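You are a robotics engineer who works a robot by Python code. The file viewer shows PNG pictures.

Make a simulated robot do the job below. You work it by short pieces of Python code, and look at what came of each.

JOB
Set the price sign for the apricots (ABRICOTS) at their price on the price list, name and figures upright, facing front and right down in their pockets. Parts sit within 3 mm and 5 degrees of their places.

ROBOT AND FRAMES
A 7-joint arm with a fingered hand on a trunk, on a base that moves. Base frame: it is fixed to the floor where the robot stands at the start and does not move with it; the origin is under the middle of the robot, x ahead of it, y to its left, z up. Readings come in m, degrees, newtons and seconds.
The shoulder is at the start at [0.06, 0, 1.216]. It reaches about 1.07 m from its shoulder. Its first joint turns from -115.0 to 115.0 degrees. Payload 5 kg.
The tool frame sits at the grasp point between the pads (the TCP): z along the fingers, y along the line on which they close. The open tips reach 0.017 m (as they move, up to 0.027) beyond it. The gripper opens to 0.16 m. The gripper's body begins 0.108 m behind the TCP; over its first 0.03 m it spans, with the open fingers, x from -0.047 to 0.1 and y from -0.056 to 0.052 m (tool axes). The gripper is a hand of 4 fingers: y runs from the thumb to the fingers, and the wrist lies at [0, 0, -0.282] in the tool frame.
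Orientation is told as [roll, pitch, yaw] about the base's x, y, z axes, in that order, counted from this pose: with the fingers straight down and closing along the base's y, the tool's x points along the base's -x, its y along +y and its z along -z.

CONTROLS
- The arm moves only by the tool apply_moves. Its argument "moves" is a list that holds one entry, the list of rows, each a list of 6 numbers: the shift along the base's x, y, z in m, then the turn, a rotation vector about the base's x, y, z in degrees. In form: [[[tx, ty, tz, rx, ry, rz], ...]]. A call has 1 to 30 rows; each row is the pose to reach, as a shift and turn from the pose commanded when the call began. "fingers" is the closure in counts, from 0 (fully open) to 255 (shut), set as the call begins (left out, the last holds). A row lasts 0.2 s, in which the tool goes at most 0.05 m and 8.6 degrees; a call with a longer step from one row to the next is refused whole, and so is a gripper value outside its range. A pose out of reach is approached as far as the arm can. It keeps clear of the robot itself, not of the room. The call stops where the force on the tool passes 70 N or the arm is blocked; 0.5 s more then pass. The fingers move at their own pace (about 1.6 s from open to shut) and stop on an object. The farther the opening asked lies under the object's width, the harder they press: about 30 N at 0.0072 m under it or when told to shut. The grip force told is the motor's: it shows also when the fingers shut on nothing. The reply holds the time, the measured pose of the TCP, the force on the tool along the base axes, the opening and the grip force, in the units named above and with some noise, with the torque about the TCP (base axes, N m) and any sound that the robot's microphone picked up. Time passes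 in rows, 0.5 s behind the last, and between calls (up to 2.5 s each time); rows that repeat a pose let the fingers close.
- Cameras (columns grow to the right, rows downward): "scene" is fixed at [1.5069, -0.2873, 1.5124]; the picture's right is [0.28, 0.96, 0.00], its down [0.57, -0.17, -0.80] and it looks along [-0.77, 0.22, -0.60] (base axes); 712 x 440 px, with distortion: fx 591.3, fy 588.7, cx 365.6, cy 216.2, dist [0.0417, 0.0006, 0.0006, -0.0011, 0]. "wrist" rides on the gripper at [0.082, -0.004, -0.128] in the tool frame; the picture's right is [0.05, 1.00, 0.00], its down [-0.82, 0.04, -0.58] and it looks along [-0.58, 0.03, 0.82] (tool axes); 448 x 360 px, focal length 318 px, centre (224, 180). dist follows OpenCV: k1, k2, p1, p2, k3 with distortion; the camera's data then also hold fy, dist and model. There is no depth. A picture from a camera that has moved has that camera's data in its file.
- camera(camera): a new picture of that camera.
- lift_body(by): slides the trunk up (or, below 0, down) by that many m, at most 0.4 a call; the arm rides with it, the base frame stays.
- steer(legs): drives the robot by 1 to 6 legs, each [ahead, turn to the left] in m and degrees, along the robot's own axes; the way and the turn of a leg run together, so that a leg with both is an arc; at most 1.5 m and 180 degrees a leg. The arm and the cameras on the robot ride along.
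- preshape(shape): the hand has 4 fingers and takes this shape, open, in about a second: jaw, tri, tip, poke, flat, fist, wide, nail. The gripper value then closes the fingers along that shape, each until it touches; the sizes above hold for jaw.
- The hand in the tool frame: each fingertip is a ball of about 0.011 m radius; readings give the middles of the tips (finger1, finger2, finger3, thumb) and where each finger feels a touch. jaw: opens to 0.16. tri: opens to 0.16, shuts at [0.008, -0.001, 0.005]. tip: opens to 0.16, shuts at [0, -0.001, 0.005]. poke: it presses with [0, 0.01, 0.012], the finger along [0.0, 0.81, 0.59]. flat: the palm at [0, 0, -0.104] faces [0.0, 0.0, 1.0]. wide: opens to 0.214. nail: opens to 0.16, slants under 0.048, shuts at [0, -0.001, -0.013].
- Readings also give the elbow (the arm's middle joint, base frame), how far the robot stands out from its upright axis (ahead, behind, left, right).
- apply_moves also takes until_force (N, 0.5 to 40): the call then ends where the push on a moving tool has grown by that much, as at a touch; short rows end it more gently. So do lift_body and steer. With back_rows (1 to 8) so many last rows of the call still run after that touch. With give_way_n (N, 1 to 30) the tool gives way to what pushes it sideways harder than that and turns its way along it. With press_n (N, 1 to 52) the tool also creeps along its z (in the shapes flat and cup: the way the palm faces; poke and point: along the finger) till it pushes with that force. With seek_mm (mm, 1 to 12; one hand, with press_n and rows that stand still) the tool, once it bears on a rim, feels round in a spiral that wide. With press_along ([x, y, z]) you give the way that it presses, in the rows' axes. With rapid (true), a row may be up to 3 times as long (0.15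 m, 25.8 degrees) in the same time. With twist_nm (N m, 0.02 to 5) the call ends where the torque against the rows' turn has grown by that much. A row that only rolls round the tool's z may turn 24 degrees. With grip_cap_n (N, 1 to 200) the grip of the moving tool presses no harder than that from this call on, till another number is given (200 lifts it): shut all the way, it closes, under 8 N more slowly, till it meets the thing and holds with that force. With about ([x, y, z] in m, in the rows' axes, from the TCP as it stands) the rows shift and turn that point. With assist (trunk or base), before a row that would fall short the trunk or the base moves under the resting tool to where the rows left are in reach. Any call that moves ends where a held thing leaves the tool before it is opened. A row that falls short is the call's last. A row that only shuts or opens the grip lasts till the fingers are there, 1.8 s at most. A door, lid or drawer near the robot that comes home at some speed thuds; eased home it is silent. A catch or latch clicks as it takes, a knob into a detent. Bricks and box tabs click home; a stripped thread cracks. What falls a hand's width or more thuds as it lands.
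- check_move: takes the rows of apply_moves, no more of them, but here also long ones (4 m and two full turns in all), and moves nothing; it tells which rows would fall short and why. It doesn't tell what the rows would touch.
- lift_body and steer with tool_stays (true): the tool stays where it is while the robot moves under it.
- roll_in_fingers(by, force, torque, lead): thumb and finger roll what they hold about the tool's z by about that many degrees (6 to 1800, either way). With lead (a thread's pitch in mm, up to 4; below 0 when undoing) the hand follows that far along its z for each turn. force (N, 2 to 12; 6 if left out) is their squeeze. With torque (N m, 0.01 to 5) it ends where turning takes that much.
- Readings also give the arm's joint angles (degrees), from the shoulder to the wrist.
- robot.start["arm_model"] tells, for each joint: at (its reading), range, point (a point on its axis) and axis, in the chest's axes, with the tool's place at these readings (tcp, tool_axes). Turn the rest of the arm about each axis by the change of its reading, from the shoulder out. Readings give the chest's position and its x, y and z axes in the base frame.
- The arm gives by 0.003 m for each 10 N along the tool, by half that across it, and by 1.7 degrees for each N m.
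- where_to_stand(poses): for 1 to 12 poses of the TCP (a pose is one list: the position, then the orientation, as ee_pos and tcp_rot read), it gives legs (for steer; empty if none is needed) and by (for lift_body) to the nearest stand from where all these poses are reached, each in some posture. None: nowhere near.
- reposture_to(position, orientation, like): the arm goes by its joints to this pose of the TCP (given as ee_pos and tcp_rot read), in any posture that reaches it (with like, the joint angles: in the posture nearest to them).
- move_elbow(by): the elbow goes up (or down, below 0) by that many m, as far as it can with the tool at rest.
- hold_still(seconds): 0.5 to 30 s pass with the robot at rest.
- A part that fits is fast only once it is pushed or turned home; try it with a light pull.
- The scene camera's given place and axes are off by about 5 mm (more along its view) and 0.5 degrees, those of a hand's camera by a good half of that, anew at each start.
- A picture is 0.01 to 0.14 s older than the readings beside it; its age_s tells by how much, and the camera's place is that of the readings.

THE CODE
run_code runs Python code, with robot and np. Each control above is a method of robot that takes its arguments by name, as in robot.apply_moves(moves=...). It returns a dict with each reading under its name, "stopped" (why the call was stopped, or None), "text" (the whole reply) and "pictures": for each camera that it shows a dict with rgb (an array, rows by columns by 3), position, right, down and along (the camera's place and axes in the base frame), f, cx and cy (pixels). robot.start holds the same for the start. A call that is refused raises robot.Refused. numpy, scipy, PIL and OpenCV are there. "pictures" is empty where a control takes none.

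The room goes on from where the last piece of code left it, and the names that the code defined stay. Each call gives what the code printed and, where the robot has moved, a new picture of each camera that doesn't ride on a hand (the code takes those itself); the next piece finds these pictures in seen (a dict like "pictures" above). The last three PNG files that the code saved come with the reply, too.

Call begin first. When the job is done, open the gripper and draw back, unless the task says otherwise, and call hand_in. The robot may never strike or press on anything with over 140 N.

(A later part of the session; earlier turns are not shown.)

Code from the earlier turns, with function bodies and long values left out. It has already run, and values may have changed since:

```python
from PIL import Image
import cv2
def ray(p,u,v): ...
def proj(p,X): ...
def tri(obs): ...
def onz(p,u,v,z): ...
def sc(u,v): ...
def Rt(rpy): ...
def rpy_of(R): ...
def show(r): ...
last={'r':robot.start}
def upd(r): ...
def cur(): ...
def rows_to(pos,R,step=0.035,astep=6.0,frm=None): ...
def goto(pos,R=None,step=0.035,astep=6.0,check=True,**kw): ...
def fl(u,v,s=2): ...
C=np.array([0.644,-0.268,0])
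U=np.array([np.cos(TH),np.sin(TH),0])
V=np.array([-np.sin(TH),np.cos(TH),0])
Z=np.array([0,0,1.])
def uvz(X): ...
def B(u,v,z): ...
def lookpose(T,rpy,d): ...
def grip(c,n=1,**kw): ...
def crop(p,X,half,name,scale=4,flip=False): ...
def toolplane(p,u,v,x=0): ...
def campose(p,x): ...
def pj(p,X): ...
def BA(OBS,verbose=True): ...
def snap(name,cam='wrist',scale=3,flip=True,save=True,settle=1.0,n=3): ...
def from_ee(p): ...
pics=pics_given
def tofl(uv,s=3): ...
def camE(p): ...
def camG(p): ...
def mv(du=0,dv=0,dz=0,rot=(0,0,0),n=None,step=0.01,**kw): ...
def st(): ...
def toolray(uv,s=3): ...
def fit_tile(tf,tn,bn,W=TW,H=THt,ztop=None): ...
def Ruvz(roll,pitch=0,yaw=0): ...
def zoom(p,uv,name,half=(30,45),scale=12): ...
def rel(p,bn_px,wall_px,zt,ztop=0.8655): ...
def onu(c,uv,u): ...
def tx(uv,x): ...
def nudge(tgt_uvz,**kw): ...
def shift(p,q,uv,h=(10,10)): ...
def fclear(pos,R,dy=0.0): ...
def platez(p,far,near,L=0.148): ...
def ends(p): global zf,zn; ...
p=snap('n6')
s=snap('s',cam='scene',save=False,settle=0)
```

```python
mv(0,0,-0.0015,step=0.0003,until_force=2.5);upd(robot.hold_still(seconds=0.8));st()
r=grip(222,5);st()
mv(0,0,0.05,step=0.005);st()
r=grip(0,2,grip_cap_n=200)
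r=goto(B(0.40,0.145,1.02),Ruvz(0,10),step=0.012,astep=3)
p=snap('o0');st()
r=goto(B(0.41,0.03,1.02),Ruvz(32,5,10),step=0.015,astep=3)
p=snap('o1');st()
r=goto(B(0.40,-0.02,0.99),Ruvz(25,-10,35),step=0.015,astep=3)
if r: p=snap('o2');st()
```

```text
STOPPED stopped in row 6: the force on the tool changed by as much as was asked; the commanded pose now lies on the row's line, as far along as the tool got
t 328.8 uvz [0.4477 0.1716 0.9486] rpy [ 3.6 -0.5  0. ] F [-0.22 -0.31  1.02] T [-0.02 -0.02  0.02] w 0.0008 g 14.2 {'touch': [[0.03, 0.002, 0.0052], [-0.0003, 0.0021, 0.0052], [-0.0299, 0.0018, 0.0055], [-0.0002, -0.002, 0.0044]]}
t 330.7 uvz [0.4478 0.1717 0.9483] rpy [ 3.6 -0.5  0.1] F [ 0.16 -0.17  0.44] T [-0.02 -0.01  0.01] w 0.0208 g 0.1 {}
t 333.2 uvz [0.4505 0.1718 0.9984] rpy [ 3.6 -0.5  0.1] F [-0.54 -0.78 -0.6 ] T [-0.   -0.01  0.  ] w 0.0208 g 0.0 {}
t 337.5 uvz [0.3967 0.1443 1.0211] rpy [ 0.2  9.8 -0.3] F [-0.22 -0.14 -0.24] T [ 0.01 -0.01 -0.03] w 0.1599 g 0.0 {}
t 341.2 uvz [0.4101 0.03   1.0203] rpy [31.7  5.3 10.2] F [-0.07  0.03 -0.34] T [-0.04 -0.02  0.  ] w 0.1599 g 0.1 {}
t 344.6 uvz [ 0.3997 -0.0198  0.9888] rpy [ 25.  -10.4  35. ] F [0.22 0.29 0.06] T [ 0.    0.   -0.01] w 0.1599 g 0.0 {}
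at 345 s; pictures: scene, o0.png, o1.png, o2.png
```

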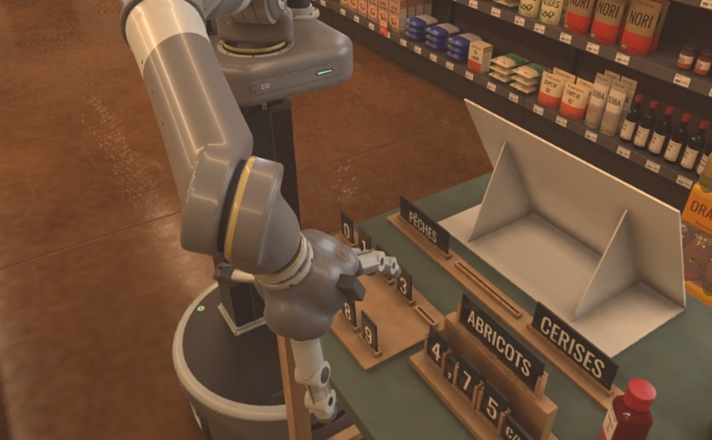

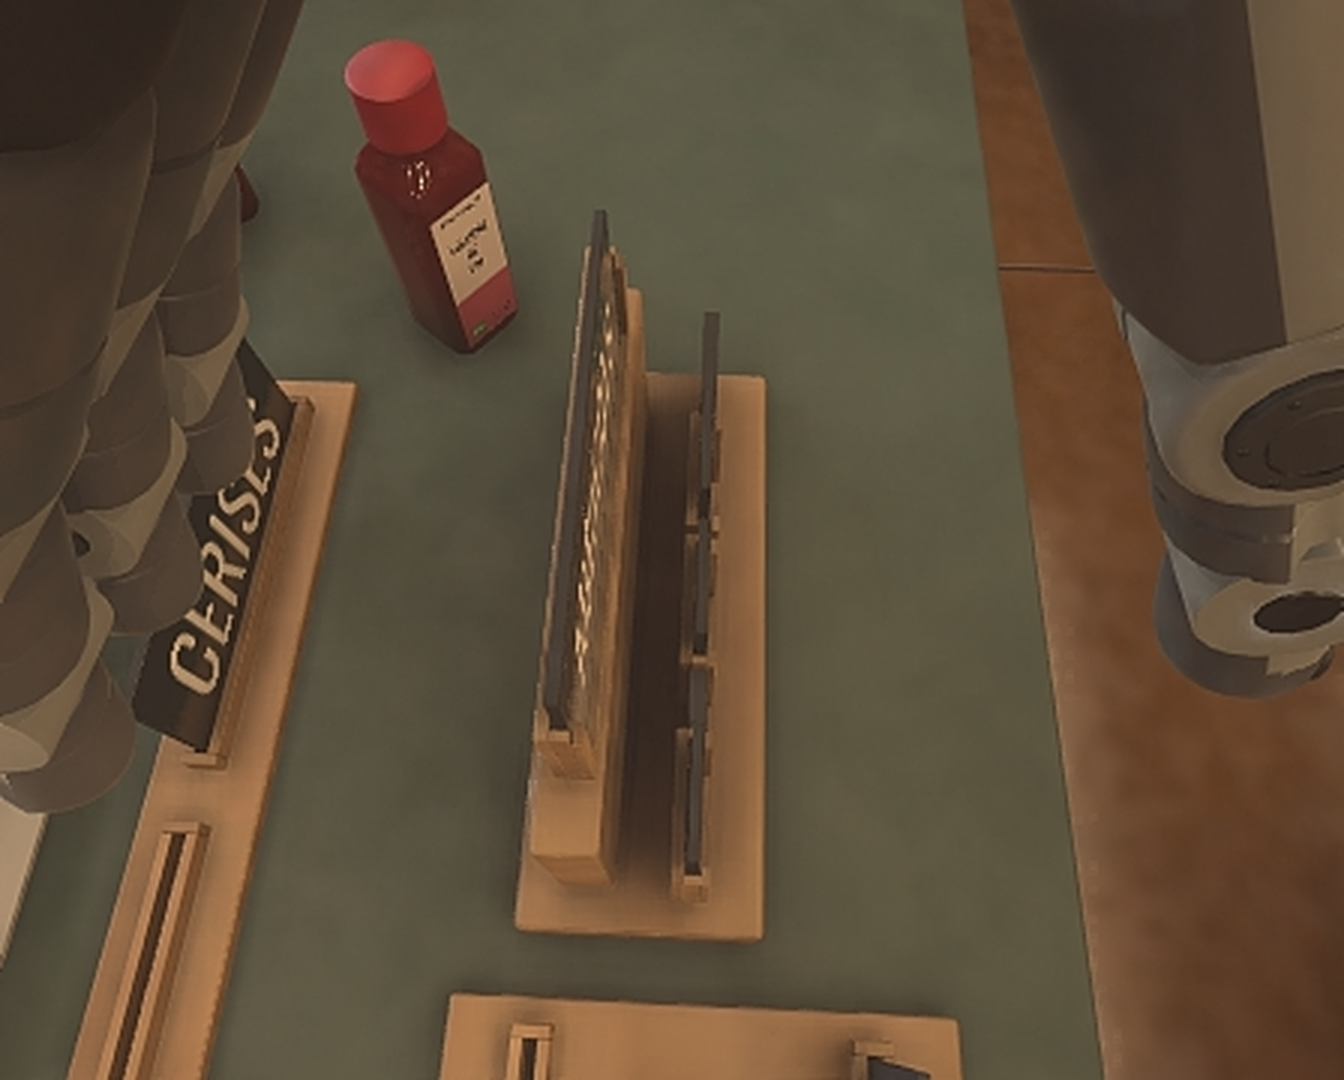

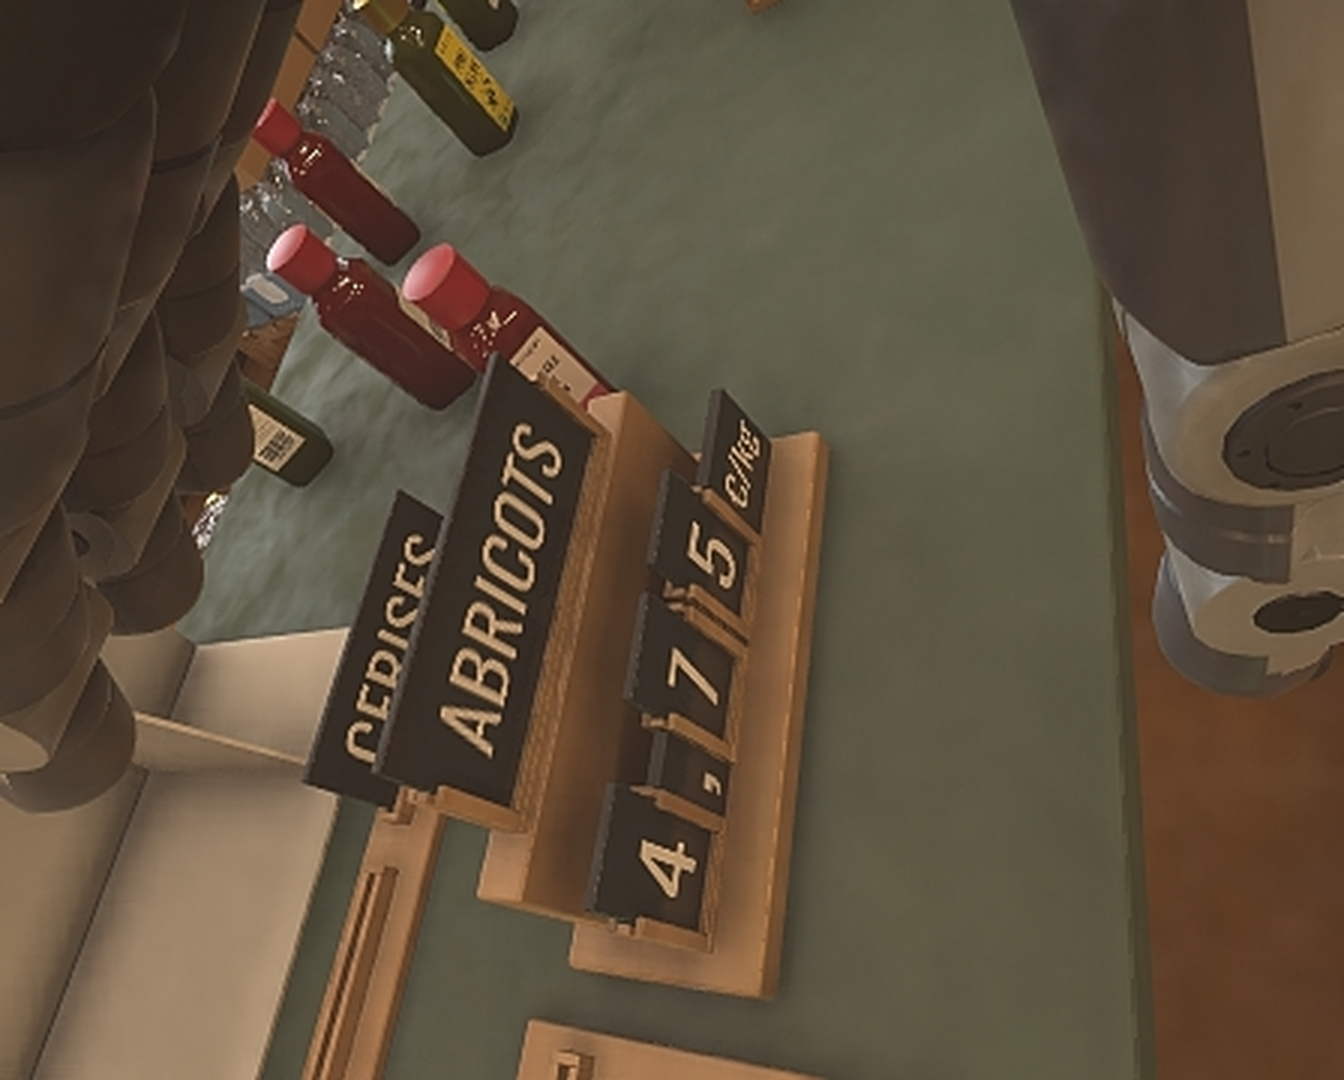

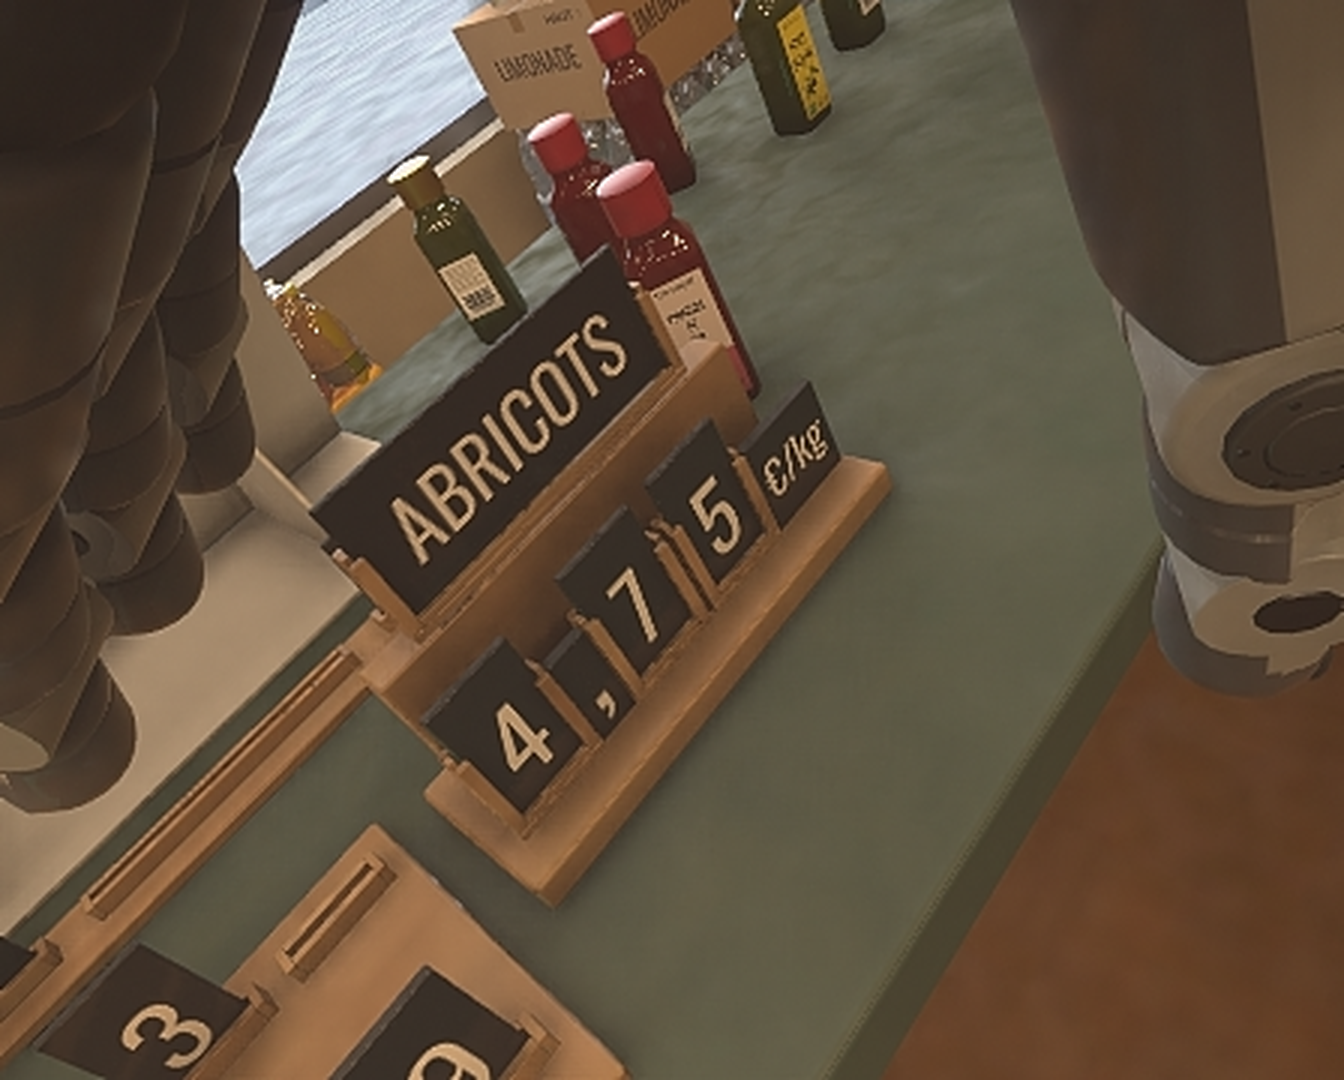

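```python
def rect(p,v,u0,u1,z0,z1,k=5000):
    uu,zz_=np.meshgrid(np.arange(u0,u1,1/k),np.arange(z1,z0,-1/k))
    X=C+uu[...,None]*U+v*V+zz_[...,None]*Z
    m=pj(camE(p),X.reshape(-1,3)).reshape(*uu.shape,2).astype(np.float32)
    im=cv2.remap(p['rgb'],m[...,0],m[...,1],cv2.INTER_CUBIC);im=(255*(im/255)**0.7).astype(np.uint8)
    for z in np.arange(np.ceil(z0*100)/100,z1,0.01):
        y=int((z1-z)*k);cv2.line(im,(0,y),(25,y),(0,255,255),1);cv2.putText(im,'%.2f'%z,(27,y+4),0,0.45,(0,255,255),1)
    return im
Image.fromarray(np.vstack([rect(pics['o2'],0.1695,0.34,0.59,0.878,0.96),rect(pics['o2'],0.136,0.34,0.59,0.805,0.895)])).save('front.png')
for n,a,b in [('4 near',(595,912),(425,722)),('4 far',(617,785),(503,639)),('7 near',(634,703),(558,577)),('7 far',(650,597),(628,507)),('5 near',(657,563),(648,483)),('5 far',(672,473),(711,419)),('name near',(381,775),(312,513)),('name far',(499,355),(609,245)),('kg',(724,390),(808,380))]:
    X,e=tri([(camE(pics['o1']),*fl(*a,3)),(camE(pics['o2']),*fl(*b,3))]);print(n,uvz(X),e)
r=goto(B(0.30,0.0,1.08),Ruvz(10,0,10),step=0.02,astep=4)
r=goto(B(0.12,0.02,1.17),Ruvz(0,0,0),step=0.025,astep=4);st()
s=snap('s',cam='scene',save=False)
Image.fromarray(s['rgb'][170:440,230:680]).resize((1350,810),Image.LANCZOS).save('s.png')
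```

```text
4 near [0.3701 0.1303 0.8916] [0.0002, 0.0002]
4 far [0.4075 0.1309 0.8911] [0.0003, 0.0003]
7 near [0.4339 0.1269 0.8951] [0.0006, 0.0006]
7 far [0.4734 0.1322 0.8898] [0.0002, 0.0002]
5 near [0.4845 0.1296 0.8926] [0.0001, 0.0001]
5 far [0.5235 0.1326 0.8893] [0.0001, 0.0001]
name near [0.3936 0.1642 0.9555] [0.0, 0.0]
name far [0.54   0.1661 0.9545] [0.0003, 0.0003]
kg [0.5733 0.1295 0.8687] [0.0001, 0.0001]
t 348.8 uvz [0.1204 0.0208 1.1726] rpy [ 0.1  0.  -0.1] F [ 1.16  1.12 -0.2 ] T [ 0.01  0.06 -0.03] w 0.1599 g 0.1 {}
at 350 s; pictures: scene, front.png, s.png
```

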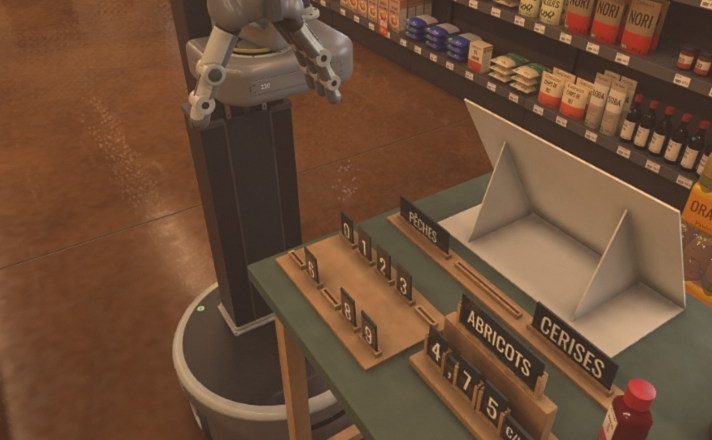

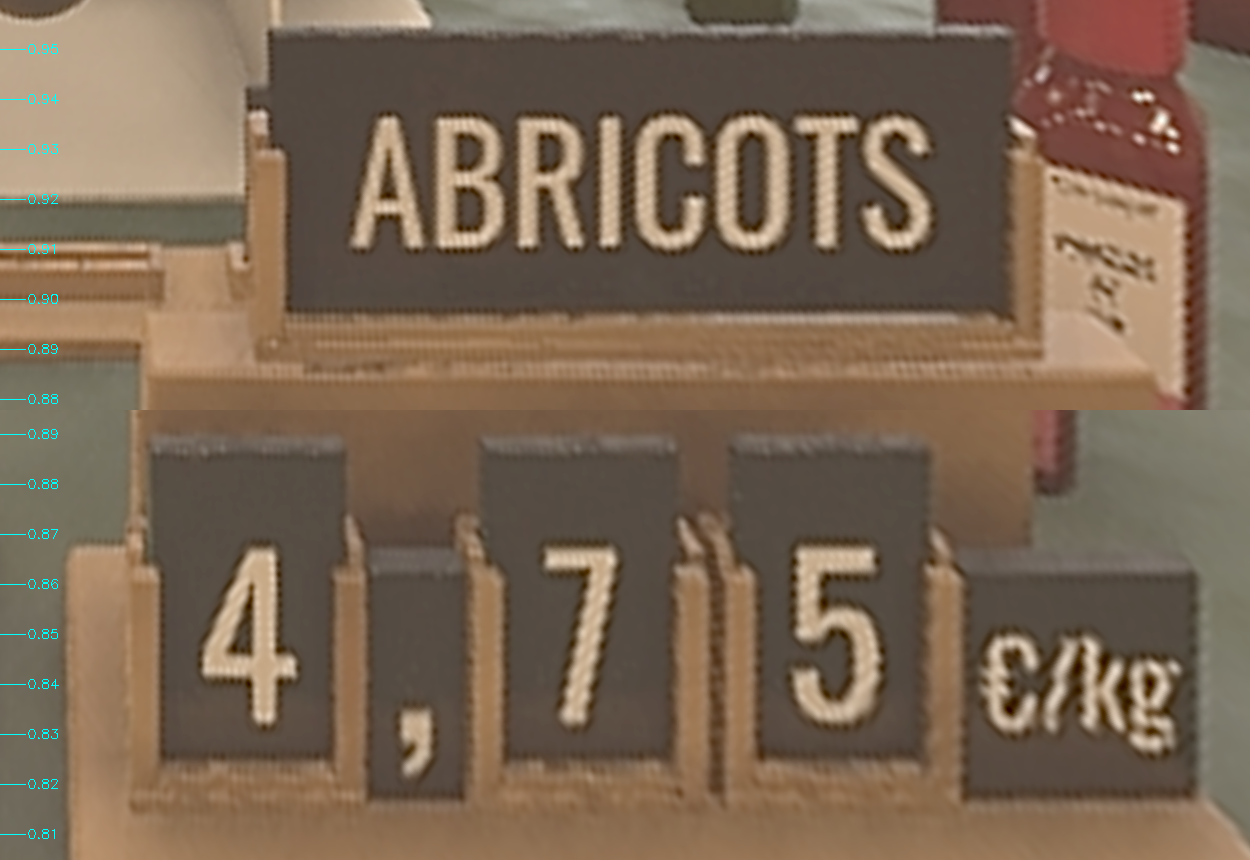

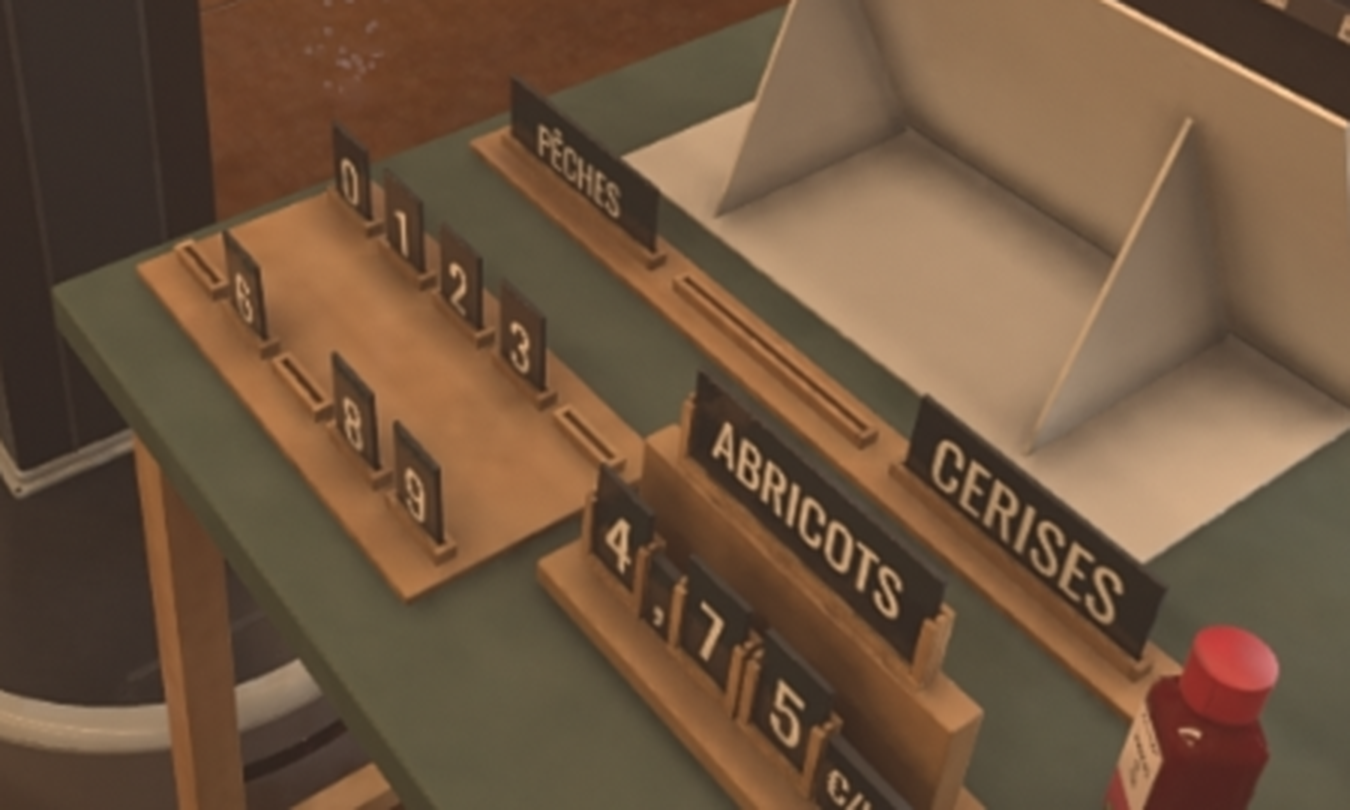

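Request:
hand_in()

```text
Handed in.
```

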